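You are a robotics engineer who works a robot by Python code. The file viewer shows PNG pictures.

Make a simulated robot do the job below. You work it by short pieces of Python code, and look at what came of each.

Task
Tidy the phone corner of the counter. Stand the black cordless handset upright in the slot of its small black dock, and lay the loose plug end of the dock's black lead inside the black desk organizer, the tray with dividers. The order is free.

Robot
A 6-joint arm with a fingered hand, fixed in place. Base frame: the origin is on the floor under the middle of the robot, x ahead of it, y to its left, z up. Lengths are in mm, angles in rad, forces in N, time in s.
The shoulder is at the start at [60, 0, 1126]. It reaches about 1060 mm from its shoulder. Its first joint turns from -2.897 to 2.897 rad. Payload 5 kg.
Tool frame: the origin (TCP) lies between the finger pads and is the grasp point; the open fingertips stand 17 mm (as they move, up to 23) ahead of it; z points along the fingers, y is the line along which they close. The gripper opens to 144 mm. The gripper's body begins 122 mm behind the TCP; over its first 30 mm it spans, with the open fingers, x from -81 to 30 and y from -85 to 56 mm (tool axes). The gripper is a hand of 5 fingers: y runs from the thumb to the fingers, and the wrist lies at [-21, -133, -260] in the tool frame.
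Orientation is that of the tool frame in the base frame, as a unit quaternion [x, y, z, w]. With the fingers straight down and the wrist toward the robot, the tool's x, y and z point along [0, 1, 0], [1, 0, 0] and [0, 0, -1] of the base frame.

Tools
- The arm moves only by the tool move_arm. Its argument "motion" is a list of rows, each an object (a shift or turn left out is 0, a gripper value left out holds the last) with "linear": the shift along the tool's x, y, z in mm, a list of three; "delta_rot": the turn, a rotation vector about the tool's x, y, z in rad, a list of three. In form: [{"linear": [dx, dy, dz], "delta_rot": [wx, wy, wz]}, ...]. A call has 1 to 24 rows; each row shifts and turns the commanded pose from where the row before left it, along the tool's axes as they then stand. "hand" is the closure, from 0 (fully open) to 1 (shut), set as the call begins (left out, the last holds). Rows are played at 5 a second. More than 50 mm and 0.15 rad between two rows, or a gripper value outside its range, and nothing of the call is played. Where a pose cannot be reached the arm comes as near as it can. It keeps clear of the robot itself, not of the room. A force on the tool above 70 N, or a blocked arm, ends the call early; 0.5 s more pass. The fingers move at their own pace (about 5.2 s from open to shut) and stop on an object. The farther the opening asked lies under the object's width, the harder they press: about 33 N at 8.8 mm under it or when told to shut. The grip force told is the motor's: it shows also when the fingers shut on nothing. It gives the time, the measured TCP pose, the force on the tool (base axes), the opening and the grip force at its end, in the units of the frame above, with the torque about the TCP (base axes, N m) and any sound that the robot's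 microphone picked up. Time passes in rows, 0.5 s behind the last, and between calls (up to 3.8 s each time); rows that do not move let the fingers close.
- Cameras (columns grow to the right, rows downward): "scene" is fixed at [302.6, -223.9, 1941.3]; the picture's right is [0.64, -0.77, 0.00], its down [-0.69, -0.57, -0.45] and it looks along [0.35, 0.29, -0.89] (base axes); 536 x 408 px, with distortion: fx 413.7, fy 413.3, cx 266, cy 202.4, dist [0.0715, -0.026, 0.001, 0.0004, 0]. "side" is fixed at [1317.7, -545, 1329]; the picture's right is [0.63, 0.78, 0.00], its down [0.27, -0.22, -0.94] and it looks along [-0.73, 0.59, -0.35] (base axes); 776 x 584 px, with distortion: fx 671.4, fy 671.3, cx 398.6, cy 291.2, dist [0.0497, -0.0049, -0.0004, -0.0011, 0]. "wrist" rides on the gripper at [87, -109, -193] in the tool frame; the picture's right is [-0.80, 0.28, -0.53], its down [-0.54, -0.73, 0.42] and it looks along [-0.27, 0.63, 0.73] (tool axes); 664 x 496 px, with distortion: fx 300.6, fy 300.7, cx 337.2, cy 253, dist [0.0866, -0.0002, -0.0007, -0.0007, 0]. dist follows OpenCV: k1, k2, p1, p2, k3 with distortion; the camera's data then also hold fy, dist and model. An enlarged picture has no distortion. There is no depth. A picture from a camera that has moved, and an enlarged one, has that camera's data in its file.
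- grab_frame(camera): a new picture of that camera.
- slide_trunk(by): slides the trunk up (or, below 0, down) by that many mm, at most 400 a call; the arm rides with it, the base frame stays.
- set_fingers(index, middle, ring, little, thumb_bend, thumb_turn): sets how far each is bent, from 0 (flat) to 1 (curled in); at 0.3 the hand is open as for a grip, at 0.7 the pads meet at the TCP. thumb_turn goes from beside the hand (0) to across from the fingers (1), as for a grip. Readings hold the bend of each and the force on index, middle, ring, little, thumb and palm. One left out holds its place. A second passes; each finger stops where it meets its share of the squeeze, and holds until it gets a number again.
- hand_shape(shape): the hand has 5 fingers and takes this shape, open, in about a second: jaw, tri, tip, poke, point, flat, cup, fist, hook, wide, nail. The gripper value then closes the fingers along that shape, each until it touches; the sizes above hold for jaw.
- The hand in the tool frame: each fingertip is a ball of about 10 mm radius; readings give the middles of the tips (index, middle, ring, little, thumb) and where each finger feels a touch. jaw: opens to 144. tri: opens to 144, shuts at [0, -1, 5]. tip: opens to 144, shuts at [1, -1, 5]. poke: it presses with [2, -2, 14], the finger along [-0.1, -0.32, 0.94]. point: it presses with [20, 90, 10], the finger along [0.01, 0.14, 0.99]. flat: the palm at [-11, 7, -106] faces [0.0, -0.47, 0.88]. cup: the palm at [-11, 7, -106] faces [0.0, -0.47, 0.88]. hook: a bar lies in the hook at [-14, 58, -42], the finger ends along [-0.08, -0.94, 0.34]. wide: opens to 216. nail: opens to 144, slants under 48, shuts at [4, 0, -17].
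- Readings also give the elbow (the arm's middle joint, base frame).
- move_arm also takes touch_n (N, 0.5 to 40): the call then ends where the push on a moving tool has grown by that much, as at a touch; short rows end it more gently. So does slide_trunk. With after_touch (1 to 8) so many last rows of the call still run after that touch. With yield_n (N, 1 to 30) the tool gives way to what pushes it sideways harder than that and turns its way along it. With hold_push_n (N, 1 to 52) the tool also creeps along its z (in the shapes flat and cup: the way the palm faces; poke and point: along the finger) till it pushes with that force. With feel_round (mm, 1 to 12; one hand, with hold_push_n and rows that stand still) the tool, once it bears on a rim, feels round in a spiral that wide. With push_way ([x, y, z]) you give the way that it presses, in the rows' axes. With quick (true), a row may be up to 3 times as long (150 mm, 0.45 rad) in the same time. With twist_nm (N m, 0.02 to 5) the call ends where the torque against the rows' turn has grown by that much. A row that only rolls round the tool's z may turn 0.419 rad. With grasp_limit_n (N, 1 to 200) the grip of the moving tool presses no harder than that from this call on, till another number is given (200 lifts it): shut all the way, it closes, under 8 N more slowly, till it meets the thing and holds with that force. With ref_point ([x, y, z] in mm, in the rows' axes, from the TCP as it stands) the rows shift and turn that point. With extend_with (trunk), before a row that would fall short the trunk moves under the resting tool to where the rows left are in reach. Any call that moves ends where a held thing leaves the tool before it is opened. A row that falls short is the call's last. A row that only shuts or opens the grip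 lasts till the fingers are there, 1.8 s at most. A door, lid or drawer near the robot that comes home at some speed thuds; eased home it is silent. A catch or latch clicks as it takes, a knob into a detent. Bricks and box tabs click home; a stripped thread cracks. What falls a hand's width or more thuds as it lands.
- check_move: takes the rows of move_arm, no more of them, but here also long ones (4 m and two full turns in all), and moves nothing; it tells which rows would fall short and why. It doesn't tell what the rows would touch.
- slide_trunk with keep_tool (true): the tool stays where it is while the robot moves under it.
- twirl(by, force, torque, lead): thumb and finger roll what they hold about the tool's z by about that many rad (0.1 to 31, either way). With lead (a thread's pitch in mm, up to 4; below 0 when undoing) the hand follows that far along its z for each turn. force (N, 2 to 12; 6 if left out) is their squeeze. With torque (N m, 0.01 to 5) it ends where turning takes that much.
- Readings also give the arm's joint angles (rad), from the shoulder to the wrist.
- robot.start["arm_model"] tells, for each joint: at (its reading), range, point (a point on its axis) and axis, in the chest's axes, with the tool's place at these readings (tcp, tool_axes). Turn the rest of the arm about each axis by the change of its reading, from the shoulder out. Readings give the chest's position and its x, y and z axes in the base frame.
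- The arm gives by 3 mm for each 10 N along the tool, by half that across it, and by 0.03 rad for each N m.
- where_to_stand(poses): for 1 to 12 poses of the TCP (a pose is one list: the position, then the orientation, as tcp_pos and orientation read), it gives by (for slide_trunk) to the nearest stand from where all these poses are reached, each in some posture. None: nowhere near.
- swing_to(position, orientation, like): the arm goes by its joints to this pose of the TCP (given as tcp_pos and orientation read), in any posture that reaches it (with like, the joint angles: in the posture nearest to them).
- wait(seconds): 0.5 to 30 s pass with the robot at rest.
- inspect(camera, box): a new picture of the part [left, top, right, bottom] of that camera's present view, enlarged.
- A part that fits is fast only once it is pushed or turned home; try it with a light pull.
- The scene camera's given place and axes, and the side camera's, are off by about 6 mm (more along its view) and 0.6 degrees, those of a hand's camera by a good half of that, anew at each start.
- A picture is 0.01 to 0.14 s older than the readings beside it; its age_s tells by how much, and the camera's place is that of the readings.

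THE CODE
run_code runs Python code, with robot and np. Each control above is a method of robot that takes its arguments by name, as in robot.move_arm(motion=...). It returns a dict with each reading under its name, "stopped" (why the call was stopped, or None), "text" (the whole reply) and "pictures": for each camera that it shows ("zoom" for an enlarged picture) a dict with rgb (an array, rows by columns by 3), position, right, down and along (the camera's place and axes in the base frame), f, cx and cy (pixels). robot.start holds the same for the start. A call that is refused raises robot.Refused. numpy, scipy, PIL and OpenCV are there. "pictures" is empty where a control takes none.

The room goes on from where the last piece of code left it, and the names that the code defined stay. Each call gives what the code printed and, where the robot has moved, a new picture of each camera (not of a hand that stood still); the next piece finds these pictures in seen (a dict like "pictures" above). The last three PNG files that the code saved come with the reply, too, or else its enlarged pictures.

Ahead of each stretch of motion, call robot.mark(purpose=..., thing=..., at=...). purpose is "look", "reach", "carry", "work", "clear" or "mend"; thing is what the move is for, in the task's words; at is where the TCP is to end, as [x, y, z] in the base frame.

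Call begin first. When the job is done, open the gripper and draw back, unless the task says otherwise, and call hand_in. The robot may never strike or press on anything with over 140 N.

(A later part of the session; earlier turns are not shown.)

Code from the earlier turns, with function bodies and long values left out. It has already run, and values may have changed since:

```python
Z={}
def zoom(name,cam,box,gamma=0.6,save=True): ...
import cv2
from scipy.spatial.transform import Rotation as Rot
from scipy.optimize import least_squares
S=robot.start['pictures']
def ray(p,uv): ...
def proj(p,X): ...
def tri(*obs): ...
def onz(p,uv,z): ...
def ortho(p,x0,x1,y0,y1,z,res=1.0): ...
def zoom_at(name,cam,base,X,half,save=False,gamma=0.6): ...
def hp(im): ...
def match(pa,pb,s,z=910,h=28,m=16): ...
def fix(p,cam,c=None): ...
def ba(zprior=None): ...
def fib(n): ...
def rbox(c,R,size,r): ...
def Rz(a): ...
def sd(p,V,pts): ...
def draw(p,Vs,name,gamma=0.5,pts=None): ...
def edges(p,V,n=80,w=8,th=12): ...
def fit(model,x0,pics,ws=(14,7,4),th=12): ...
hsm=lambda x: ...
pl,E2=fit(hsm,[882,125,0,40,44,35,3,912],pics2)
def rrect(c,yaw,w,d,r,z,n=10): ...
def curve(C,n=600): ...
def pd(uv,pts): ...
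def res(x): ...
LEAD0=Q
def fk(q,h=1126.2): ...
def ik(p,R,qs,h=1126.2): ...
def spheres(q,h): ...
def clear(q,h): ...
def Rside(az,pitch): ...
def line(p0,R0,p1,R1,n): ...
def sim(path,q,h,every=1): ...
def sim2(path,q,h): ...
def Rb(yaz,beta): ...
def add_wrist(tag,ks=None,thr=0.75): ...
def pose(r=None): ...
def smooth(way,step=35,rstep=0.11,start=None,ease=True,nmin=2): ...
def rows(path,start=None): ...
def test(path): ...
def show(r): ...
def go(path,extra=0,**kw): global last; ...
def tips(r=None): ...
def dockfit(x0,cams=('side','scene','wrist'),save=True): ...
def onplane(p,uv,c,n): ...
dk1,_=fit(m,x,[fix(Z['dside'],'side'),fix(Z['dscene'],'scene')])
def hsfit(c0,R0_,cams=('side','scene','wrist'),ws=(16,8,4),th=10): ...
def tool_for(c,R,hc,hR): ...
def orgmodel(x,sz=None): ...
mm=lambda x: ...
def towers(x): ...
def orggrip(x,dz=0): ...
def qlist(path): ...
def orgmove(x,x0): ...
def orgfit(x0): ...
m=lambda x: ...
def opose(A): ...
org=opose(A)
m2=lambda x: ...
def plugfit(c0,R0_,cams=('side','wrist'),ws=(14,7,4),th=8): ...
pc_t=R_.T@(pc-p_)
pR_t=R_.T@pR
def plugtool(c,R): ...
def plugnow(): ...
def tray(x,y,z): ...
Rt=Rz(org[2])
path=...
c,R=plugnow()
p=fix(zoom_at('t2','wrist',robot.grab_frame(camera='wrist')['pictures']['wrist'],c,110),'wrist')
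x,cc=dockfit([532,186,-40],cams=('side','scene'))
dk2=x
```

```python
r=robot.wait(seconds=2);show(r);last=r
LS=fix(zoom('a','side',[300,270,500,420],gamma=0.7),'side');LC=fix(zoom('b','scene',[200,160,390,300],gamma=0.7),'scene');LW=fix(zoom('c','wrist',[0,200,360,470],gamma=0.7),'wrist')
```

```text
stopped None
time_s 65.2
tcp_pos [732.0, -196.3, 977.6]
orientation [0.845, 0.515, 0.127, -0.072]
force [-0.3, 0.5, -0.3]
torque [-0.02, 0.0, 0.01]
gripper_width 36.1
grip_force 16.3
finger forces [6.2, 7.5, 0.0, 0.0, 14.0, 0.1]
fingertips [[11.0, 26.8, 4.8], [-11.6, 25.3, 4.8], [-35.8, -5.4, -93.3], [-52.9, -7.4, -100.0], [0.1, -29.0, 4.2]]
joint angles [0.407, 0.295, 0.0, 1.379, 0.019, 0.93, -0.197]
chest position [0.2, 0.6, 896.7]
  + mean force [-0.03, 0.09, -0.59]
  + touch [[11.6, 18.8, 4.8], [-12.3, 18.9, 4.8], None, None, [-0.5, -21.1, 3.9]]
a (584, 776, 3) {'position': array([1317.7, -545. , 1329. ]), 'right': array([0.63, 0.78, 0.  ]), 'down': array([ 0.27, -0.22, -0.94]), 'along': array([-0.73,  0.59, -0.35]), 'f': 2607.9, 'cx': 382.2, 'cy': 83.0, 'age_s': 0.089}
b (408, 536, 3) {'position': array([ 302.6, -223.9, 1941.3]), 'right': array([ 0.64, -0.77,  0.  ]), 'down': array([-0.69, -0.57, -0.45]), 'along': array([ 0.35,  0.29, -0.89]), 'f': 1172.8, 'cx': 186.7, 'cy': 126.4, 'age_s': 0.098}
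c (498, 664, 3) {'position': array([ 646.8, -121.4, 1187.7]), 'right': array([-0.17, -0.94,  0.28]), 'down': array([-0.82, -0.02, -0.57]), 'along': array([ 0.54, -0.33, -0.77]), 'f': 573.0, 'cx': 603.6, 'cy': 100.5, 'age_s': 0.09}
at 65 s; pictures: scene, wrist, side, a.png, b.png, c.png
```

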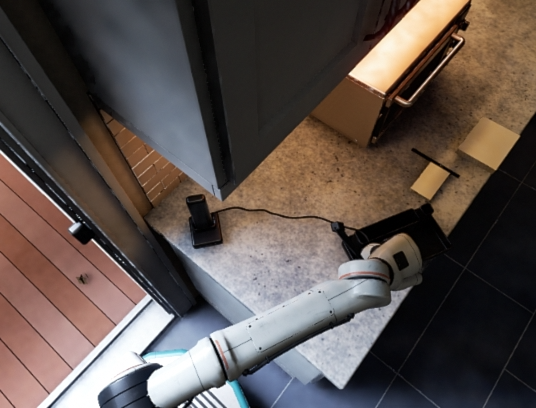

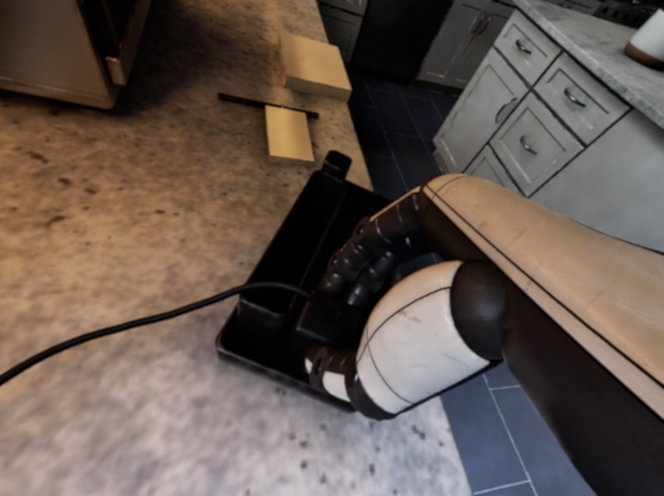

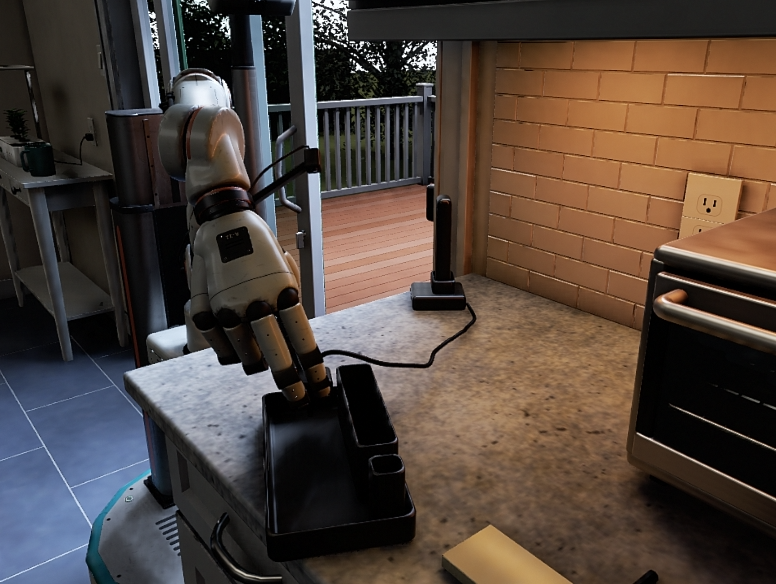

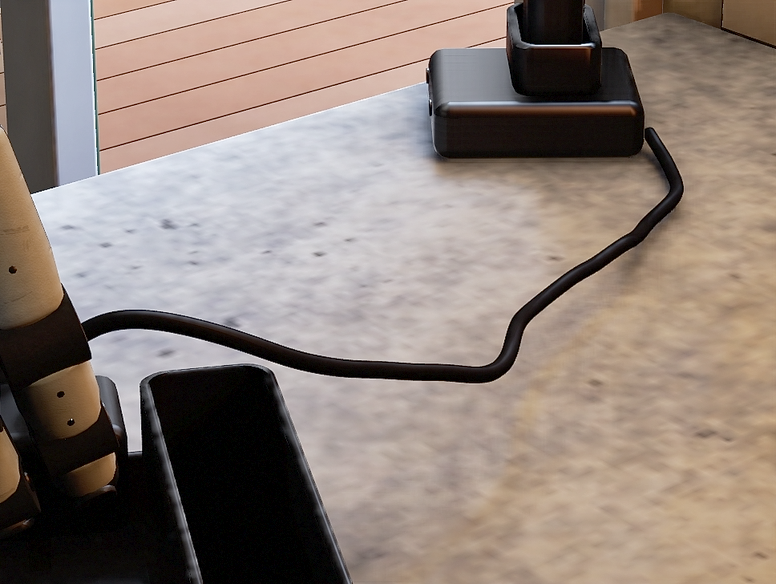

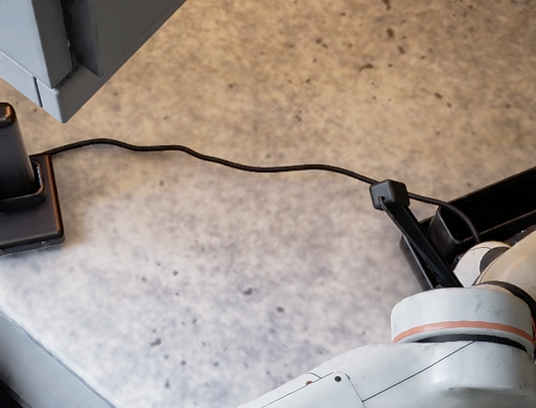

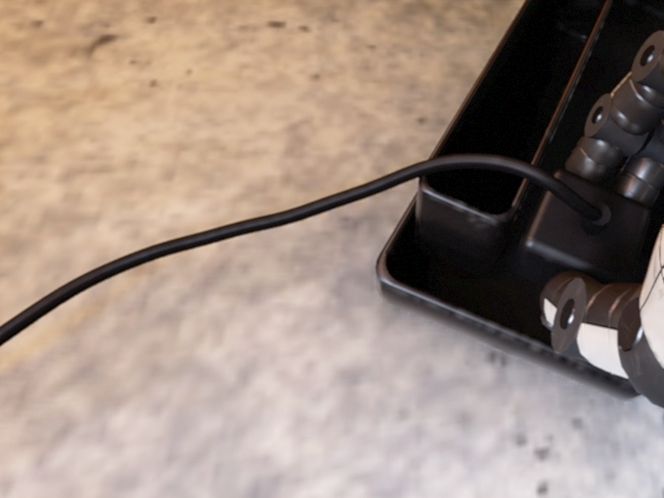

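```python
obs=[(LS,[(651,133),(664,157),(677,185),(668,207),(640,233),(610,253),(570,280),(540,302),(518,324),(511,350),(493,372),(450,373),(400,371),(340,367),(290,357),(240,340),(190,326),(135,319),(100,324)]),
(LC,[(50,152),(75,145),(100,141),(135,148),(160,148),(182,149),(205,157),(240,167),(270,169),(300,167),(325,167),(350,174),(370,181),(415,197),(445,204),(465,218),(476,236)]),
(LW,[(5,333),(50,302),(100,274),(160,250),(230,231),(300,213),(360,192),(420,169),(470,160),(520,168),(560,189),(585,207)])]
c,R=plugnow();top=c+R@[0,0,28]
root=np.r_[dk2[:2],0]+Rz(dk2[2])@[30.3,46.5,924.5]
C0=np.array([root]+[onz(LC,q,z) for q,z in zip([(75,145),(100,141),(135,148),(160,148),(182,149),(205,157),(240,167),(270,169),(300,167),(325,167),(350,174),(382,187),(415,197),(445,204),(465,218),(476,236)],[919,917,918,920,922,926,932,938,944,950,960,972,988,1003,1009,1006])]+[top])
def res(x):
    C=x.reshape(-1,3);Q=curve(C);r=[]
    for p,pts in obs: r+=list(pd(proj(p,Q),np.array(pts,float))*np.linalg.norm(p['position']-C0[11])/p['f']/0.4)
    r+=list((C[0]-root)/1)+list((C[-1]-top)/1)+list((C-C0).ravel()/15)+list(np.diff(curve(C,40),2,axis=0).ravel()/3)
    return np.array(r)
s=least_squares(res,C0.ravel(),max_nfev=40);C=s.x.reshape(-1,3);LEAD1=curve(C);print(s.cost,'length',np.linalg.norm(np.diff(LEAD1,axis=0),axis=1).sum())
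def resamp(Q,n):
    s=np.r_[0,np.cumsum(np.linalg.norm(np.diff(Q,axis=0),axis=1))];t=np.linspace(0,s[-1],n+1);return np.stack([np.interp(t,s,Q[:,k]) for k in range(3)],1)
A,B=resamp(LEAD0,24),resamp(LEAD1,24)
def ae(A):
    d=np.diff(A,axis=0);return np.degrees(np.arctan2(d[:,1],d[:,0])),np.degrees(np.arctan2(d[:,2],np.hypot(d[:,0],d[:,1])))
print(np.round(np.c_[A[1:],ae(A)[0],ae(A)[1],B[1:],ae(B)[0],ae(B)[1],ae(B)[0]-ae(A)[0]]))
print(np.round((B[-7:]-np.r_[org[:2],0])@Rz(org[2])))
```

```text
19.337016322725127 length 477.5261241690556
[[ 558.  285.  918.   18.  -15.  601.  192.  922.  -29.   -7.  -48.]
 [ 577.  291.  917.   16.   -4.  618.  181.  921.  -31.   -4.  -47.]
 [ 597.  294.  917.   10.    0.  633.  168.  920.  -42.   -2.  -51.]
 [ 617.  292.  915.   -6.   -4.  642.  151.  920.  -62.   -1.  -56.]
 [ 637.  289.  915.  -10.    0.  651.  133.  922.  -64.    5.  -55.]
 [ 657.  291.  915.    8.   -1.  662.  117.  926.  -55.   12.  -63.]
 [ 677.  293.  916.    5.    2.  672.  100.  930.  -59.   13.  -64.]
 [ 696.  288.  916.  -16.   -0.  678.   82.  932.  -72.    4.  -56.]
 [ 715.  282.  915.  -16.   -1.  684.   63.  932.  -73.    1.  -57.]
 [ 735.  280.  916.   -6.    1.  692.   44.  933.  -68.    3.  -62.]
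 [ 755.  277.  915.   -8.   -1.  701.   27.  936.  -62.   10.  -54.]
 [ 775.  278.  916.    3.    3.  712.   11.  941.  -55.   12.  -58.]
 [ 795.  281.  917.    7.    2.  725.   -4.  944.  -48.    8.  -56.]
 [ 815.  280.  916.   -4.   -3.  738.  -19.  944.  -50.    0.  -46.]
 [ 832.  271.  919.  -26.   10.  745.  -37.  947.  -69.   11.  -43.]
 [ 847.  258.  924.  -41.   14.  747.  -55.  955.  -84.   21.  -43.]
 [ 860.  243.  928.  -49.   12.  749.  -74.  962.  -84.   21.  -35.]
 [ 871.  228.  934.  -53.   16.  751.  -92.  969.  -84.   22.  -31.]
 [ 882.  213.  942.  -56.   23.  753. -110.  978.  -82.   25.  -26.]
 [ 889.  197.  952.  -66.   31.  756. -127.  988.  -81.   30.  -15.]
 [ 891.  180.  963.  -84.   33.  755. -144.  998.  -94.   31.  -10.]
 [ 888.  162.  970.  -99.   21.  748. -161. 1005. -113.   22.  -14.]
 [ 882.  143.  969. -106.   -6.  737. -178. 1005. -121.   -0.  -15.]
 [ 883.  127.  957.  -87.  -36.  732. -193.  994. -111.  -35.  -24.]]
[[-117.   89.  969.]
 [-107.   74.  978.]
 [ -96.   60.  988.]
 [ -89.   45.  998.]
 [ -88.   26. 1005.]
 [ -89.    7. 1005.]
 [ -87.   -9.  994.]]
at 65 s; pictures: none, as the robot has not moved
```

```python
r=robot.wait(seconds=6);print(r['mean force']);last=r
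N=24;REST=resamp(LEAD0,N)+[0,0,1.7];SEG=np.diff(REST,axis=0);ds=np.linalg.norm(SEG,axis=1).mean()
DK_R=np.array([509.8,232.08,0]);ROOT=REST[0]-DK_R;PL_R=np.array([883.08,127.05,931.0]);PLR_R=Rz(-6.54)
ENDL=PLR_R.T@(REST[-1]-PL_R)
def rodshape(th,dock):
    R=Rz(dock[2]);p=np.r_[dock[:2],0]+R@ROOT;P=[p];Ms=Rot.from_rotvec(th.reshape(-1,3)).as_matrix();Rs=[]
    for i in range(N):
        Rs.append(R);R=R@Ms[i];p=p+R@SEG[i];P.append(p)
    Rs.append(R)
    return np.array(P),R@Ms[N],Rs
TAN=np.vstack([SEG[:1],SEG[1:]+SEG[:-1],SEG[-1:]]);TAN/=np.linalg.norm(TAN,axis=1)[:,None]
def shoot(F,M,dock,par):
    # F,M: force and moment that the lead puts on the dock at the root (EI=1000 N mm^2)
    w,gj,k0,k1=par;R=Rz(dock[2]);p=np.r_[dock[:2],0]+R@ROOT;P=[p];F=np.array(F,float);M=np.array(M,float)
    for i in range(N+1):
        m=R.T@M;t=TAN[i];m=m+(1/gj-1)*(m@t)*t
        R=R@cv2.Rodrigues(m*ds/1000*(k0 if i==0 else k1 if i==N else 1))[0]
        if i==N: break
        d=R@SEG[i];p=p+d;P.append(p);M=M-np.cross(d,F);F=F+[0,0,w*ds]
    return np.array(P),R,F,M
def solve(dock,c,Rp_,par,x0=None,full=False):
    tgt=c+Rp_@ENDL;Rt_=Rp_@PLR_R.T
    def f(x):
        P,R,F,M=shoot(x[:3],x[3:],dock,par);return np.r_[P[-1]-tgt,100*cv2.Rodrigues(R@Rt_.T)[0].ravel()]
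    s=least_squares(f,[.04,-.1,0,0,0,-2] if x0 is None else x0,x_scale=[.01]*3+[1]*3);return s.x,s.cost,shoot(s.x[:3],s.x[3:],dock,par)
c,R=plugnow();B=resamp(LEAD1,N)
def g_(u):
    x,cost,(P,_,_,_)=solve(dk2,c,R,[u[0]*1e-4,u[1],u[2],u[3]]);return np.r_[(P-B).ravel(),(u[1]-.8)*5,(u[2]-1)*1,(u[3]-1)*1]
s=least_squares(g_,[1,.8,1,1],bounds=([-3,.1,0,0],[20,5,30,30]),diff_step=1e-3);PAR=[s.x[0]*1e-4,*s.x[1:]];print(s.x,np.sqrt(np.mean(s.fun**2)))
def report(name,dock,c,R,pr=True):
    x,cost,(P,Re,F,M)=solve(dock,np.array(c,float),R,PAR)
    tz=x[5]+np.cross(P[0]-np.r_[dock[:2],0],x[:3])[2];Mp=-M+np.cross(P[-1]-c,-F)
    if pr: print(name,'F',np.round(x[:3],3).tolist(),'|F| %.3f tz %.1f'%(np.linalg.norm(x[:2]),tz),'on plug (tray) F',np.round(-F@Rz(org[2]),2),'M',np.round(Mp@Rz(org[2]),1),'minz %.0f cost %.2g'%(P[:,2].min(),cost))
    return P,tz
P,_=report('now',dk2,c,R);print(np.round(P-B,1)[::2].T)
report('hover1',dk1,[722,-140,1003],Rz(-22));
```

```text
[-0.02, 0.35, -0.5]
[1.41 2.73 1.02 0.46] 38.65285134595352
now F [0.345, -0.856, 0.106] |F| 0.923 tz -67.7 on plug (tray) F [-0.7   0.6  -0.17] M [-18.2  -9.2  25.5] minz 922 cost 2.9e+03
[[  -0.4   -5.8  -13.1  -17.6  -20.9  -25.8  -44.6  -94.9 -100.9  -67.8  -48.8  -33.7  -22.6]
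 [   0.1   -7.3  -12.3  -14.8  -16.2  -17.3  -23.2  -20.    45.8   70.2   75.3   72.8   67.4]
 [  -0.1    3.5    9.6    9.5   10.    14.4   15.3   20.5   -0.9  -17.3  -25.3  -28.6  -26.1]]
hover1 F [0.336, -0.816, 0.222] |F| 0.883 tz -69.2 on plug (tray) F [-0.68  0.57 -0.29] M [-25.2 -15.2  22.8] minz 924 cost 1.9e+03
at 71 s; pictures: scene, wrist, side
```

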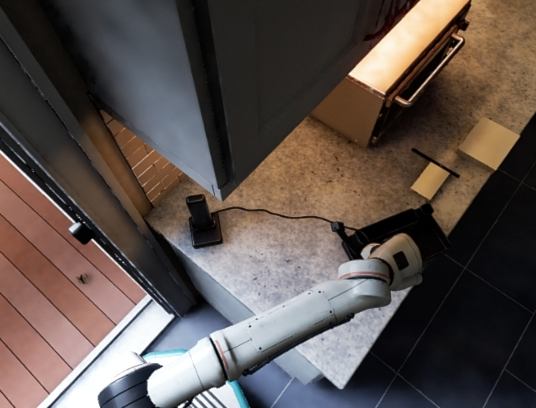

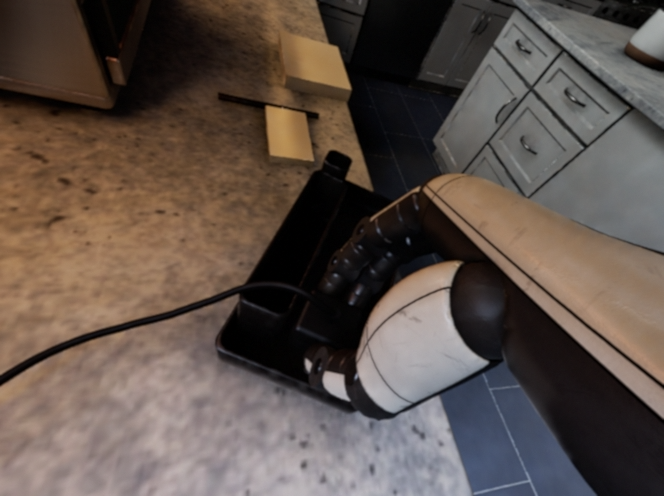

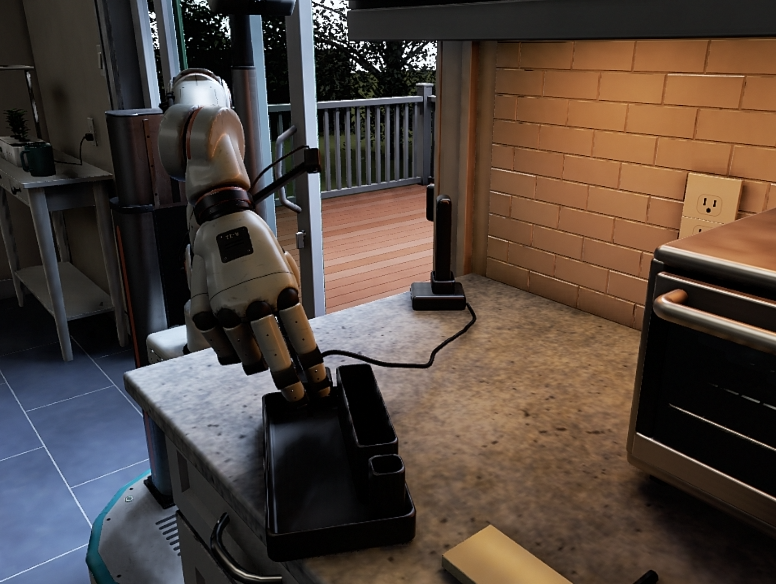

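```python
def skew(v): return np.array([[0,-v[2],v[1]],[v[2],0,-v[0]],[-v[1],v[0],0]])
def solve(dock,c,Rp_,par,box=None):
    w,gj,k0,k1=par;tgt=c+Rp_@ENDL;Rt_=Rp_@PLR_R.T
    Cm=[(np.eye(3)+(1/gj-1)*np.outer(TAN[i],TAN[i]))*ds/1000*(k0 if i==0 else k1 if i==N else 1) for i in range(N+1)]
    from scipy.linalg import block_diag,sqrtm
    Kh=block_diag(*[np.linalg.cholesky(np.linalg.inv(x)).T for x in Cm]);kp=10.;kr=500.;kf=1.
    def f(th):
        P,R,_=rodshape(th,dock)
        return np.r_[Kh@th,kp*(P[-1]-tgt),kr*cv2.Rodrigues(R@Rt_.T)[0].ravel(),kf*np.minimum(0,P[:,2]-916.5),np.sqrt(2*w*ds*(P[:,2]-500))]
    def jac(th):
        P,R,Rs=rodshape(th,dock);T=th.reshape(-1,3);W=[Rs[i]@(np.eye(3)+skew(T[i])/2+skew(T[i])@skew(T[i])/6) for i in range(N+1)]
        Wm=np.hstack(W);JP=np.cross(Wm.T[None],(P[:,None,:]-np.repeat(P,3,0)[None]))*(np.arange(N+1)[:,None]>np.repeat(np.arange(N+1),3)[None])[:,:,None]
        return np.vstack([Kh,kp*JP[-1].T,kr*Wm,kf*(P[:,2]<916.5)[:,None]*JP[:,:,2],(w*ds/np.sqrt(2*w*ds*(P[:,2]-500)))[:,None]*JP[:,:,2]])
    th=np.zeros(3*N+3)
    for kp,kr in [(.05,5),(.3,30),(2,200)]: th=least_squares(f,th,jac,method='lm',max_nfev=150).x
    P,R,Rs=rodshape(th,dock);Fp=kp**2*(P[-1]-tgt);Mp=kr**2*cv2.Rodrigues(R@Rt_.T)[0].ravel()
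    M0=Rs[0]@np.linalg.solve(Cm[0],th[:3])
    return P,Fp,Mp+np.cross(P[-1]-c,Fp),M0[2]+np.cross(P[0]-np.r_[dock[:2],0],-Fp)[2]
def g_(u):
    P=solve(dk2,c,R,[u[0]*1e-4,u[1],u[2],u[3]])[0];return np.r_[(P-B).ravel(),(u[1]-.8)*5,(u[2]-1)*1,(u[3]-1)*1]
c,R=plugnow()
s=least_squares(g_,[1,.8,1,1],bounds=([0.01,.1,0.05,0.05],[20,5,30,30]),diff_step=2e-2,max_nfev=15);PAR=[s.x[0]*1e-4,*s.x[1:]];print(s.x,np.sqrt(np.mean(s.fun**2)))
def report(name,dock,c,R):
    P,Fp,Mp,tz=solve(dock,np.array(c,float),R,PAR)
    print(name,'|F| %.3f tz %.1f'%(np.linalg.norm(Fp[:2]),tz),'on plug (tray) F',np.round(Fp@Rz(org[2]),2),'M',np.round(Mp@Rz(org[2]),1));return P
P=report('now',dk2,c,R);print(np.round(P-B,1)[::2].T)
report('hover1',dk1,[722,-140,1003],Rz(-22));
```

```text
[1.46 0.98 0.34 0.05] 1.588859928427868
now |F| 0.141 tz -15.7 on plug (tray) F [-0.1   0.1  -0.07] M [-6.6 -2.9  3.7]
[[-0.4  0.4  0.5  1.2  1.6  2.1  2.   1.9  2.9  4.   2.7 -0.1 -0.2]
 [ 0.1  1.9  1.4  1.2  1.3  1.7  1.   0.7  0.4 -0.9 -1.   0.2  0.3]
 [-0.1 -1.9  0.  -2.4 -3.2  0.3 -1.7 -0.3  0.7 -2.1 -1.4  0.5 -0.8]]
hover1 |F| 0.075 tz -12.0 on plug (tray) F [-0.04  0.06 -0.07] M [-5.9 -2.7 -0.8]
at 71 s; pictures: none, as the robot has not moved
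```

```python
DK0=np.array([511,234,0.]);dkA=DK0+[17,-43,-26.5]
def Rtr(yaw,tilt=0,roll=0): return Rz(org[2]+yaw)@Rot.from_euler('x',-tilt,degrees=True).as_matrix()@Rz(roll)
for pos in [(-72,-6),(-98,-3)]:
    for yaw in [0,45,90]:
        report(f'{pos} yaw {yaw}',dkA,tray(*pos,934.5),Rtr(yaw))
for yaw in [0,45,90]:
    for roll in [0,90,180,-90]:
        report(f'lying yaw {yaw} roll {roll}',dkA,tray(-92,-5,940),Rtr(yaw,90,roll))
for d in [[17,-43,-26.5],[30,-35,-26.5],[0,-46,-26.5],[-12,-44.5,-26.5],[17,-43,-15],[17,-43,0]]:
    report(f'dock {d}',DK0+d,tray(-98,-3,934.5),Rtr(0))
```

```text
(-72, -6) yaw 0 |F| 0.996 tz -84.4 on plug (tray) F [-0.76  0.64 -0.16] M [-28.1 -26.   26.8]
(-72, -6) yaw 45 |F| 0.368 tz -38.4 on plug (tray) F [-0.24  0.28 -0.08] M [-10.8  -9.5  -5.7]
(-72, -6) yaw 90 |F| 0.621 tz -59.0 on plug (tray) F [-0.39  0.48 -0.11] M [-15.5 -16.3 -26.7]
(-98, -3) yaw 0 |F| 0.245 tz -27.3 on plug (tray) F [-0.17  0.18 -0.07] M [-8.2 -4.6  7.1]
(-98, -3) yaw 45 |F| 0.045 tz -7.9 on plug (tray) F [ 0.02  0.04 -0.03] M [ -1.3  -0.9 -10.6]
(-98, -3) yaw 90 |F| 0.064 tz -7.1 on plug (tray) F [ 0.06  0.03 -0.01] M [  1.8   0.8 -16.8]
lying yaw 0 roll 0 |F| 0.081 tz -11.7 on plug (tray) F [-0.05  0.06  0.99] M [93.9  5.3  2.1]
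lying yaw 0 roll 90 |F| 0.066 tz -4.7 on plug (tray) F [ 0.07 -0.   -0.01] M [-4.1 -7.5 -9.5]
lying yaw 0 roll 180 |F| 0.411 tz -38.7 on plug (tray) F [-0.32  0.26 -0.15] M [-37.4 -21.4  25.3]
lying yaw 0 roll -90 |F| 1.091 tz -88.1 on plug (tray) F [-0.91  0.6  -0.  ] M [13.8 24.2 97.2]
lying yaw 45 roll 0 |F| 0.071 tz -10.7 on plug (tray) F [-0.05  0.05  0.73] M [68.8 25.7  2.8]
lying yaw 45 roll 90 |F| 0.188 tz -25.2 on plug (tray) F [-0.04  0.18 -0.04] M [ -2.2  -9.9 -29.9]
lying yaw 45 roll 180 |F| 0.362 tz -35.8 on plug (tray) F [-0.27  0.24 -0.13] M [-29.8 -18.3  16.5]
lying yaw 45 roll -90 |F| 0.311 tz -30.6 on plug (tray) F [-0.26  0.18  0.01] M [ 7.1 10.8 29.4]
lying yaw 90 roll 0 |F| 0.100 tz -14.5 on plug (tray) F [-0.06  0.08  0.73] M [42.7 45.2  0.5]
lying yaw 90 roll 90 |F| 1.112 tz -95.2 on plug (tray) F [-0.6   0.94 -0.18] M [-30.9 -28.3 -91.5]
lying yaw 90 roll 180 |F| 0.441 tz -43.8 on plug (tray) F [-0.3   0.33 -0.14] M [-27.2 -19.9  -0.1]
lying yaw 90 roll -90 |F| 0.114 tz -15.1 on plug (tray) F [-0.08  0.08  0.  ] M [4.5 7.1 4.6]
dock [17, -43, -26.5] |F| 0.245 tz -27.3 on plug (tray) F [-0.17  0.18 -0.07] M [-8.2 -4.6  7.1]
dock [30, -35, -26.5] |F| 0.293 tz -31.8 on plug (tray) F [-0.2   0.22 -0.07] M [-9.7 -5.5  8. ]
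dock [0, -46, -26.5] |F| 0.301 tz -31.4 on plug (tray) F [-0.22  0.2  -0.07] M [-9.4 -6.2  9.8]
dock [-12, -44.5, -26.5] |F| 0.437 tz -42.0 on plug (tray) F [-0.34  0.28 -0.09] M [-12.6 -10.1  14.5]
dock [17, -43, -15] |F| 0.627 tz -60.0 on plug (tray) F [-0.45  0.43 -0.11] M [-18.7 -14.5  17.5]
dock [17, -43, 0] |F| 2.034 tz -153.4 on plug (tray) F [-1.51  1.36 -0.28] M [-58.5 -55.7  42.5]
at 71 s; pictures: none, as the robot has not moved
```

```python
def sdbox(P,c,h,r=0):
    q=abs(P-c)-(np.array(h)-r);return np.linalg.norm(np.maximum(q,0),axis=-1)+np.minimum(q.max(-1),0)-r
def sdtray(Pt):
    d2=sdbox(Pt[...,:2],[-14.3,39.3],[84,19],7);dz=Pt[...,2]-984;tall=np.hypot(np.maximum(d2,0),np.maximum(dz,0))+np.minimum(np.maximum(d2,dz),0)
    d2=abs(sdbox(Pt[...,:2],[0,0],[122.7,63.2],7))-1.3;dz=Pt[...,2]-944.5;rim=np.hypot(np.maximum(d2,0),np.maximum(dz,0))+np.minimum(np.maximum(d2,dz),0)
    return np.minimum(tall,rim)
hp_=pl[3:6]/2-4.4
CORN=np.array([[a,b,d] for a in(-1,1) for b in(-1,1) for d in(-1,1)])*hp_
EDG=np.unique(np.round(np.vstack([a+(b-a)*t for a in CORN for b in CORN if (abs(a-b)>0).sum()==1 for t in np.linspace(0,1,9)]),3),axis=0)
TP=np.array([[-121.4,y,944.5] for y in np.arange(-40,55,3.)]+[[x,20.3,984] for x in np.arange(-91,-50,3.)])
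def free(dock,orgp,c0,R0_,Wp=0.13,hold=0.0,ret=False):
    w,gj,k0,k1=PAR;from scipy.linalg import block_diag
    Cm=[(np.eye(3)+(1/gj-1)*np.outer(TAN[i],TAN[i]))*ds/1000*(k0 if i==0 else k1 if i==N else 1) for i in range(N+1)]
    Kh=block_diag(*[np.linalg.cholesky(np.linalg.inv(x)).T for x in Cm]);O=np.r_[orgp[:2],0];RO=Rz(orgp[2]);cw=O+RO@c0;Rw=RO@R0_
    def rest(P,R):
        Rp_=R@PLR_R;c=P[-1]-Rp_@ENDL;ct=(c-O)@RO;Rt_=RO.T@Rp_;E=EDG@Rt_.T+ct
        L=np.vstack([P[-8:-1]+(P[-7:]-P[-8:-1])*t for t in np.linspace(0,1,6,endpoint=False)])
        return np.r_[kp*(c-cw),kr*cv2.Rodrigues(Rp_@Rw.T)[0].ravel(),np.minimum(0,P[:,2]-916.5),np.sqrt(2*w*ds*(P[:,2]-500)),np.sqrt(2*Wp*(c[2]-500)),
          kc*np.minimum(0,(CORN@Rt_.T+ct)[:,2]-4.4-917.5),kc*np.minimum(0,sdtray(E)-4.4),kc*np.minimum(0,sdbox((TP-ct)@Rt_,0,pl[3:6]/2,4.4)),kc*np.minimum(0,sdtray((L-O)@RO)-2.5)]
    def f(th):
        P,R,_=rodshape(th,dock);return np.r_[Kh@th,rest(P,R)]
    def jac(th):
        P,R,Rs=rodshape(th,dock);T=th.reshape(-1,3);Wm=np.hstack([Rs[i]@(np.eye(3)+skew(T[i])/2+skew(T[i])@skew(T[i])/6) for i in range(N+1)])
        JP=np.cross(Wm.T[None],(P[:,None,:]-np.repeat(P,3,0)[None]))*(np.arange(N+1)[:,None]>np.repeat(np.arange(N+1),3)[None])[:,:,None]
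        r0=rest(P,R);e=1e-5
        return np.vstack([Kh,np.stack([(rest(P+e*JP[:,k],(np.eye(3)+e*skew(Wm[:,k]))@R)-r0)/e for k in range(3*N+3)],1)])
    th=np.zeros(3*N+3)
    for kp,kr,kc in [(.05,5,0),(.5,30,0),(.2,8,.3),(.07,2,.4),(hold,hold*25,.5)]: th=least_squares(f,th,jac,method='lm',max_nfev=60).x
    P,R,Rs=rodshape(th,dock);Rp_=R@PLR_R;c=P[-1]-Rp_@ENDL
    Ms=[Rs[i]@np.linalg.solve(Cm[i],th[3*i:3*i+3]) for i in range(8)]
    A_=np.array([[1,-(P[i]-P[0])[1]*-1,-(P[i]-P[0])[0]] for i in range(8)]);u=np.linalg.lstsq(A_,[m_[2] for m_ in Ms],rcond=None)[0]
    tz=u[0]+np.cross(P[0]-np.r_[dock[:2],0],[u[1],u[2],0])[2];Rt_=RO.T@Rp_
    print('  plug',np.round((c-O)@RO),'up',np.round(Rt_[:,2],2),'yaw %.0f'%np.degrees(np.arctan2(Rt_[1,0],Rt_[0,0])),'F %.3f tz %.1f'%(np.hypot(u[1],u[2]),tz),'lead',np.round((P[-4:-1]-O)@RO).tolist())
    return (c-O)@RO,Rt_,P
import time;t=time.time()
ORG0=np.array([826.34,-265.61,-3.19]);orgB=ORG0+[-17,44,-28]
for dock,og,nm in [(dk2,org,'as now'),(dkA,org,'dock back'),(DK0+[17.5,-44,-28],orgB,'both at limit')]:
    print(nm)
    for c0,yaw in [((-94,-7,935),15),((-88,-10,935),45)]:
        free(dock,og,np.array(c0,float),Rz(yaw))
print(time.time()-t)
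```

```text
as now
  plug [-101.   -3.  935.] up [-0.07  0.01  1.  ] yaw 0 F 0.019 tz -2.6 lead [[-100.0, 51.0, 968.0], [-103.0, 33.0, 976.0], [-106.0, 14.0, 974.0]]
  plug [-101.   -3.  935.] up [-0.07  0.01  1.  ] yaw 0 F 0.019 tz -2.6 lead [[-100.0, 51.0, 968.0], [-103.0, 33.0, 976.0], [-106.0, 14.0, 974.0]]
dock back
  plug [-101.   -5.  938.] up [-0.02  0.21  0.98] yaw 3 F 0.165 tz -20.4 lead [[-105.0, 56.0, 961.0], [-103.0, 38.0, 971.0], [-105.0, 19.0, 973.0]]
  plug [-101.   -5.  938.] up [-0.02  0.21  0.98] yaw 3 F 0.165 tz -20.4 lead [[-105.0, 56.0, 961.0], [-103.0, 38.0, 971.0], [-105.0, 19.0, 973.0]]
both at limit
  plug [-101.   -4.  936.] up [-0.01  0.09  1.  ] yaw 1 F 0.110 tz -14.9 lead [[-103.0, 53.0, 965.0], [-102.0, 35.0, 973.0], [-105.0, 16.0, 973.0]]
  plug [-101.   -4.  936.] up [-0.01  0.09  1.  ] yaw 1 F 0.110 tz -14.9 lead [[-103.0, 53.0, 965.0], [-102.0, 35.0, 973.0], [-105.0, 16.0, 973.0]]
7.609051704406738
at 71 s; pictures: none, as the robot has not moved
```

```python
for pp_,RR in path: report('path',dk2,pp_+RR@pc_t,RR@pR_t)
for dd,oo in [([17,-44,-27.5],[-13.2,40.5,-24.5]),([17,-44,-27.5],[-13,44.5,-27.5]),([17,-45,-28.5],[-13,44.5,-27.5]),([17,-45,-28.5],[-13,46,-28.5])]:
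    print(dd,oo,np.hypot(*dd[:2]),np.hypot(*oo[:2]));free(DK0+dd,ORG0+oo,np.array([-99,-4,935.]),Rz(3))
print('other rests')
for yaw,tilt,roll in [(0,90,90),(90,90,-90),(45,90,0),(90,0,0),(90,90,-45),(0,90,45)]:
    print(yaw,tilt,roll);free(dkA,org,np.array([-96,-5,941.]),Rz(-org[2])@Rtr(yaw,tilt,roll))
```

```text
path |F| 0.037 tz 0.5 on plug (tray) F [ 0.04 -0.01 -0.04] M [-3.2 -1.8 -6.1]
path |F| 0.022 tz -1.8 on plug (tray) F [ 0.02  0.01 -0.05] M [-3.8 -1.8 -4.8]
path |F| 0.027 tz -5.2 on plug (tray) F [-0.    0.03 -0.06] M [-4.6 -1.9 -2.9]
path |F| 0.066 tz -9.4 on plug (tray) F [-0.04  0.06 -0.07] M [-5.7 -2.2 -0.5]
path |F| 0.110 tz -13.3 on plug (tray) F [-0.07  0.08 -0.08] M [-6.6 -2.7  1.9]
path |F| 0.138 tz -15.6 on plug (tray) F [-0.09  0.1  -0.08] M [-7.  -3.1  3.4]
path |F| 0.150 tz -16.5 on plug (tray) F [-0.1   0.11 -0.08] M [-7.1 -3.2  4.1]
path |F| 0.152 tz -16.6 on plug (tray) F [-0.11  0.11 -0.07] M [-7.  -3.2  4.2]
[17, -44, -27.5] [-13.2, 40.5, -24.5] 47.16990566028302 42.59683086803524
  plug [-101.   -5.  937.] up [-0.01  0.19  0.98] yaw 2 F 0.150 tz -18.8 lead [[-104.0, 55.0, 962.0], [-103.0, 38.0, 972.0], [-105.0, 18.0, 973.0]]
[17, -44, -27.5] [-13, 44.5, -27.5] 47.16990566028302 46.360004314063644
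  plug [-101.   -4.  936.] up [-0.01  0.12  0.99] yaw 2 F 0.119 tz -15.7 lead [[-103.0, 54.0, 964.0], [-103.0, 36.0, 973.0], [-105.0, 16.0, 973.0]]
[17, -45, -28.5] [-13, 44.5, -27.5] 48.104053883222775 46.360004314063644
  plug [-101.   -4.  936.] up [-0.01  0.09  1.  ] yaw 1 F 0.108 tz -14.5 lead [[-103.0, 53.0, 965.0], [-102.0, 35.0, 973.0], [-105.0, 16.0, 973.0]]
[17, -45, -28.5] [-13, 46, -28.5] 48.104053883222775 47.80167361086848
  plug [-101.   -3.  935.] up [-0.01  0.06  1.  ] yaw 1 F 0.100 tz -13.6 lead [[-102.0, 53.0, 965.0], [-102.0, 35.0, 974.0], [-105.0, 15.0, 973.0]]
other rests
0 90 90
  plug [-98.  -6. 942.] up [ 0.06  0.83 -0.55] yaw -90 F 0.045 tz -5.4 lead [[-150.0, 29.0, 916.0], [-130.0, 31.0, 916.0], [-111.0, 29.0, 922.0]]
90 90 -90
  plug [-101.   -5.  938.] up [-0.02  0.21  0.98] yaw 3 F 0.165 tz -20.4 lead [[-105.0, 56.0, 961.0], [-103.0, 38.0, 971.0], [-105.0, 19.0, 973.0]]
45 90 0
  plug [-101.   -5.  938.] up [-0.02  0.21  0.98] yaw 3 F 0.166 tz -20.4 lead [[-105.0, 56.0, 961.0], [-103.0, 38.0, 971.0], [-105.0, 19.0, 973.0]]
90 0 0
  plug [-101.   -5.  938.] up [-0.02  0.21  0.98] yaw 3 F 0.166 tz -20.4 lead [[-105.0, 56.0, 961.0], [-103.0, 38.0, 971.0], [-105.0, 19.0, 973.0]]
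90 90 -45
  plug [-101.   -5.  938.] up [-0.02  0.21  0.98] yaw 3 F 0.165 tz -20.4 lead [[-105.0, 56.0, 961.0], [-103.0, 38.0, 971.0], [-105.0, 19.0, 973.0]]
0 90 45
  plug [-97. -11. 943.] up [ 0.17  0.85 -0.49] yaw -90 F 0.045 tz -5.1 lead [[-144.0, 30.0, 916.0], [-124.0, 30.0, 918.0], [-106.0, 27.0, 924.0]]
at 71 s; pictures: none, as the robot has not moved
```

```python
robot.mark(purpose='carry',thing='plug',at=[float(v) for v in plugtool(tray(-99.5,-4.5,951),Rt)[0]])
path=[plugtool(tray(*v),Rz(org[2]+1)) for v in [(-92,-8,964),(-97,-6.5,961),(-99,-5.5,956),(-99.3,-5,953),(-99.3,-5,951.5)]]
go(path,touch_n=3)
def look():
    c,R=plugnow();print(c,Rz(-org[2])@(c-np.r_[org[:2],0]))
    p=fix(zoom_at('t','side',S['side'],c+[0,0,10],80),'side');draw(p,[],'a',0.45)
    p=fix(zoom_at('t2','wrist',robot.grab_frame(camera='wrist')['pictures']['wrist'],c,80),'wrist');draw(p,[],'b',0.45);draw(p,[rbox(c,R,pl[3:6],pl[6])]+towers(org),'c',0.45)
look()
```

```text
stopped None
time_s 72.6
tcp_pos [724.3, -188.8, 963.9]
orientation [0.84, 0.521, 0.13, -0.079]
force [0.4, 0.3, -1.0]
torque [0.02, 0.03, -0.01]
gripper_width 35.7
grip_force 15.9
finger forces [6.7, 6.7, 0.0, 0.1, 13.6, 0.1]
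fingertips [[12.2, 26.9, 5.9], [-12.7, 26.0, 5.1], [-35.8, -5.4, -93.3], [-52.9, -7.4, -100.0], [0.1, -29.0, 4.2]]
joint angles [0.408, 0.271, 0.0, 1.443, 0.068, 0.895, -0.229]
chest position [0.2, 0.6, 896.7]
  + touch [[12.1, 19.0, 5.7], [-12.5, 19.2, 5.8], None, None, [0.1, -20.9, 4.0]]
  + joints allow a turn about the tool's z of [1.396, -1.571]
[ 723.98 -184.96  951.73] [-97.59  -5.89 951.73]
at 73 s; pictures: scene, wrist, side, a.png, b.png, c.png
```

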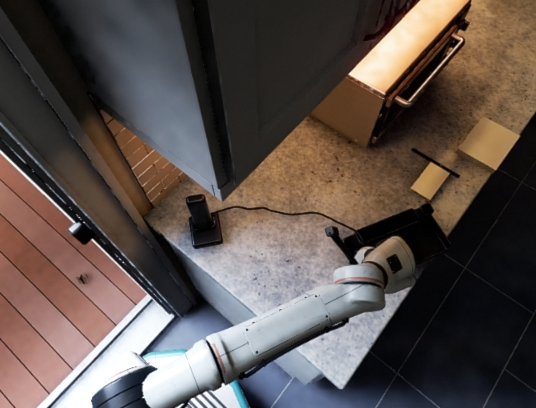

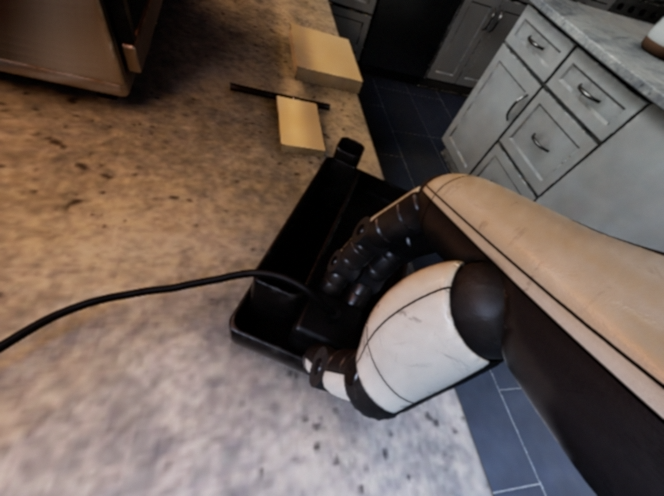

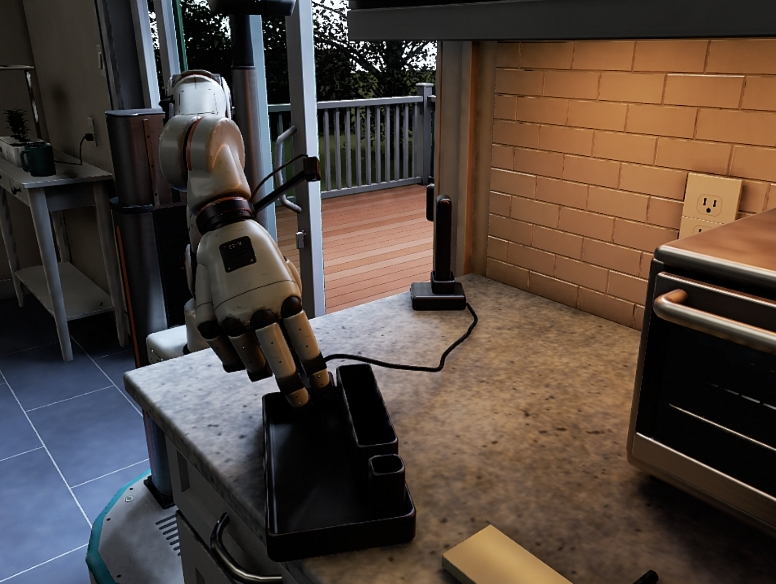

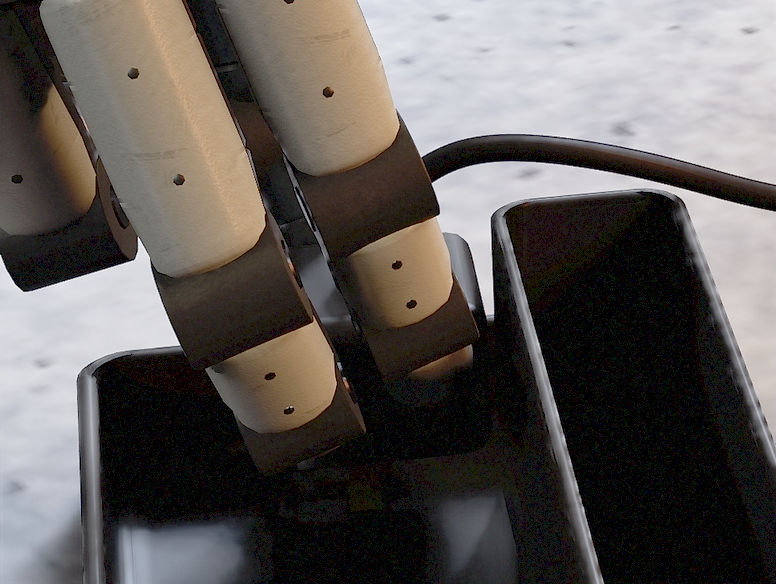

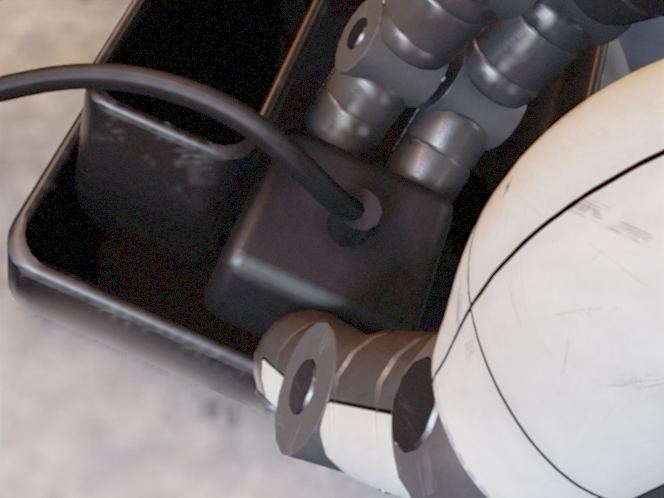

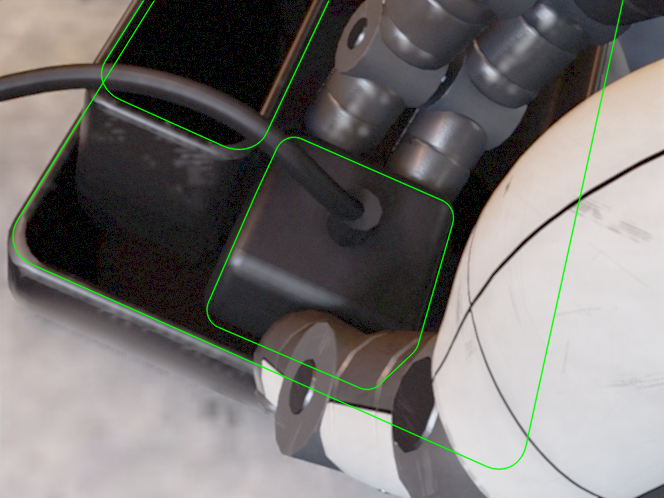

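```python
sS,sW=fix(Z['t'],'side'),fix(Z['t2'],'wrist')
def T_(X): return Rz(-org[2])@(X-np.r_[org[:2],0])
wl=np.array([(0,88),(50,80),(110,77),(160,86),(210,104),(255,130),(300,170),(335,200)],float)
wl=np.stack([np.interp(np.linspace(0,7,200),np.arange(8),wl[:,k]) for k in range(2)],1)
for a in [(440,161),(470,150),(510,147),(560,151),(620,163),(690,180)]:
    X,e=min((tri((sS,a),(sW,tuple(b))) for b in wl),key=lambda t:t[1].sum());print(a,T_(X),e)
print('box end',[T_(onz(sW,q,983)) for q in [(95,105),(160,135),(225,160)]],[T_(onz(sS,q,983)) for q in [(520,198),(645,188)]])
print('box corner',T_(tri((sS,(497,207)),(sW,(238,158)))[0]),T_(tri((sS,(672,192)),(sW,(86,92)))[0]))
print('rim inner',[T_(onz(sW,q,944.5)) for q in [(60,272),(150,311),(240,352)]],'outer side',[T_(onz(sS,q,944.5)) for q in [(150,349),(490,316)]])
print('plug',[T_(onz(sW,q,937)) for q in [(215,318),(265,340)]], 'thumb',T_(tips()[4]))
```

```text
(440, 161) [-101.26    9.86  992.92] [0.03 0.03]
(470, 150) [-100.33   16.1   995.23] [0.08 0.08]
(510, 147) [-98.4   24.08 996.04] [0.08 0.08]
(560, 151) [-96.82  33.95 994.89] [0.05 0.05]
(620, 163) [-96.24  46.26 991.26] [0.07 0.07]
(690, 180) [-98.5   61.05 984.83] [0.08 0.08]
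box end [array([-101.37,   55.27,  983.  ]), array([-101.55,   40.26,  983.  ]), array([-100.66,   25.69,  983.  ])] [array([-101.04,   25.95,  983.  ]), array([-100.35,   51.82,  983.  ])]
box corner [-98.88  22.18 982.57] [-99.15  57.87 982.25]
rim inner [array([-123.04,   49.94,  944.5 ]), array([-122.84,   27.78,  944.5 ]), array([-123.04,    5.33,  944.5 ])] outer side [array([-123.39,  -50.91,  944.5 ]), array([-123.29,   20.97,  944.5 ])]
plug [array([-115.54,   13.6 ,  937.  ]), array([-115.48,    0.61,  937.  ])] thumb [-124.54   -8.45  959.84]
at 73 s; pictures: none, as the robot has not moved
```

```python
path=[plugtool(tray(*v[:3]),Rz(org[2]+v[3])) for v in [(-100,-5.3,951,2.5),(-102,-4,950.3,4),(-102.5,-2,950,4),(-102.8,0.3,950,4),(-103,2.3,950,4)]]
go(path,touch_n=4)
def boxtop(pics,x0,w=5):
    # fit the bright rims of the organizer in enlarged pictures
    def pts(x):
        R=Rz(x[2]);c=np.r_[x[:2],0]
        L=[rrect(c+R@[-15.6,39.3,0],x[2],168.5,36,6,983),rrect(c+R@[101,39.3,0],x[2],26.5,26.5,6,983),rrect(c+R@[-1,0,0],x[2],246,126.5,7,944)]
        return np.vstack([resamp(np.vstack([l,l[:1]]),n) for l,n in zip(L,(200,50,300))])
    return pts
OP={c:fix(zoom_at('o'+c,c,S[c],[813,-222,945],190),c) for c in ['scene','side']}
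look()
draw(OP['scene'],[],'b',0.45);draw(OP['side'],[],'c',0.45);draw(fix(Z['t2'],'wrist'),[],'a',0.45);
```

```text
stopped None
time_s 74.0
tcp_pos [723.8, -178.1, 962.9]
orientation [0.827, 0.543, 0.12, -0.081]
force [0.0, -0.5, 0.0]
torque [0.01, -0.02, -0.03]
gripper_width 35.7
grip_force 16.6
finger forces [7.3, 6.5, 0.0, 0.0, 13.6, 0.0]
fingertips [[12.2, 26.9, 5.9], [-12.7, 26.0, 5.1], [-35.8, -5.4, -93.3], [-52.9, -7.4, -100.0], [0.1, -29.0, 4.2]]
joint angles [0.4, 0.278, 0.0, 1.433, 0.077, 0.923, -0.286]
chest position [0.2, 0.6, 896.7]
  + touch [[12.1, 18.9, 6.0], [-13.1, 19.8, 4.9], None, None, [0.1, -20.9, 4.3]]
  + joints allow a turn about the tool's z of [1.571, -1.571]
[ 723.14 -174.42  950.69] [-103.24    3.05  950.69]
at 74 s; pictures: scene, wrist, side, b.png, c.png, a.png
```

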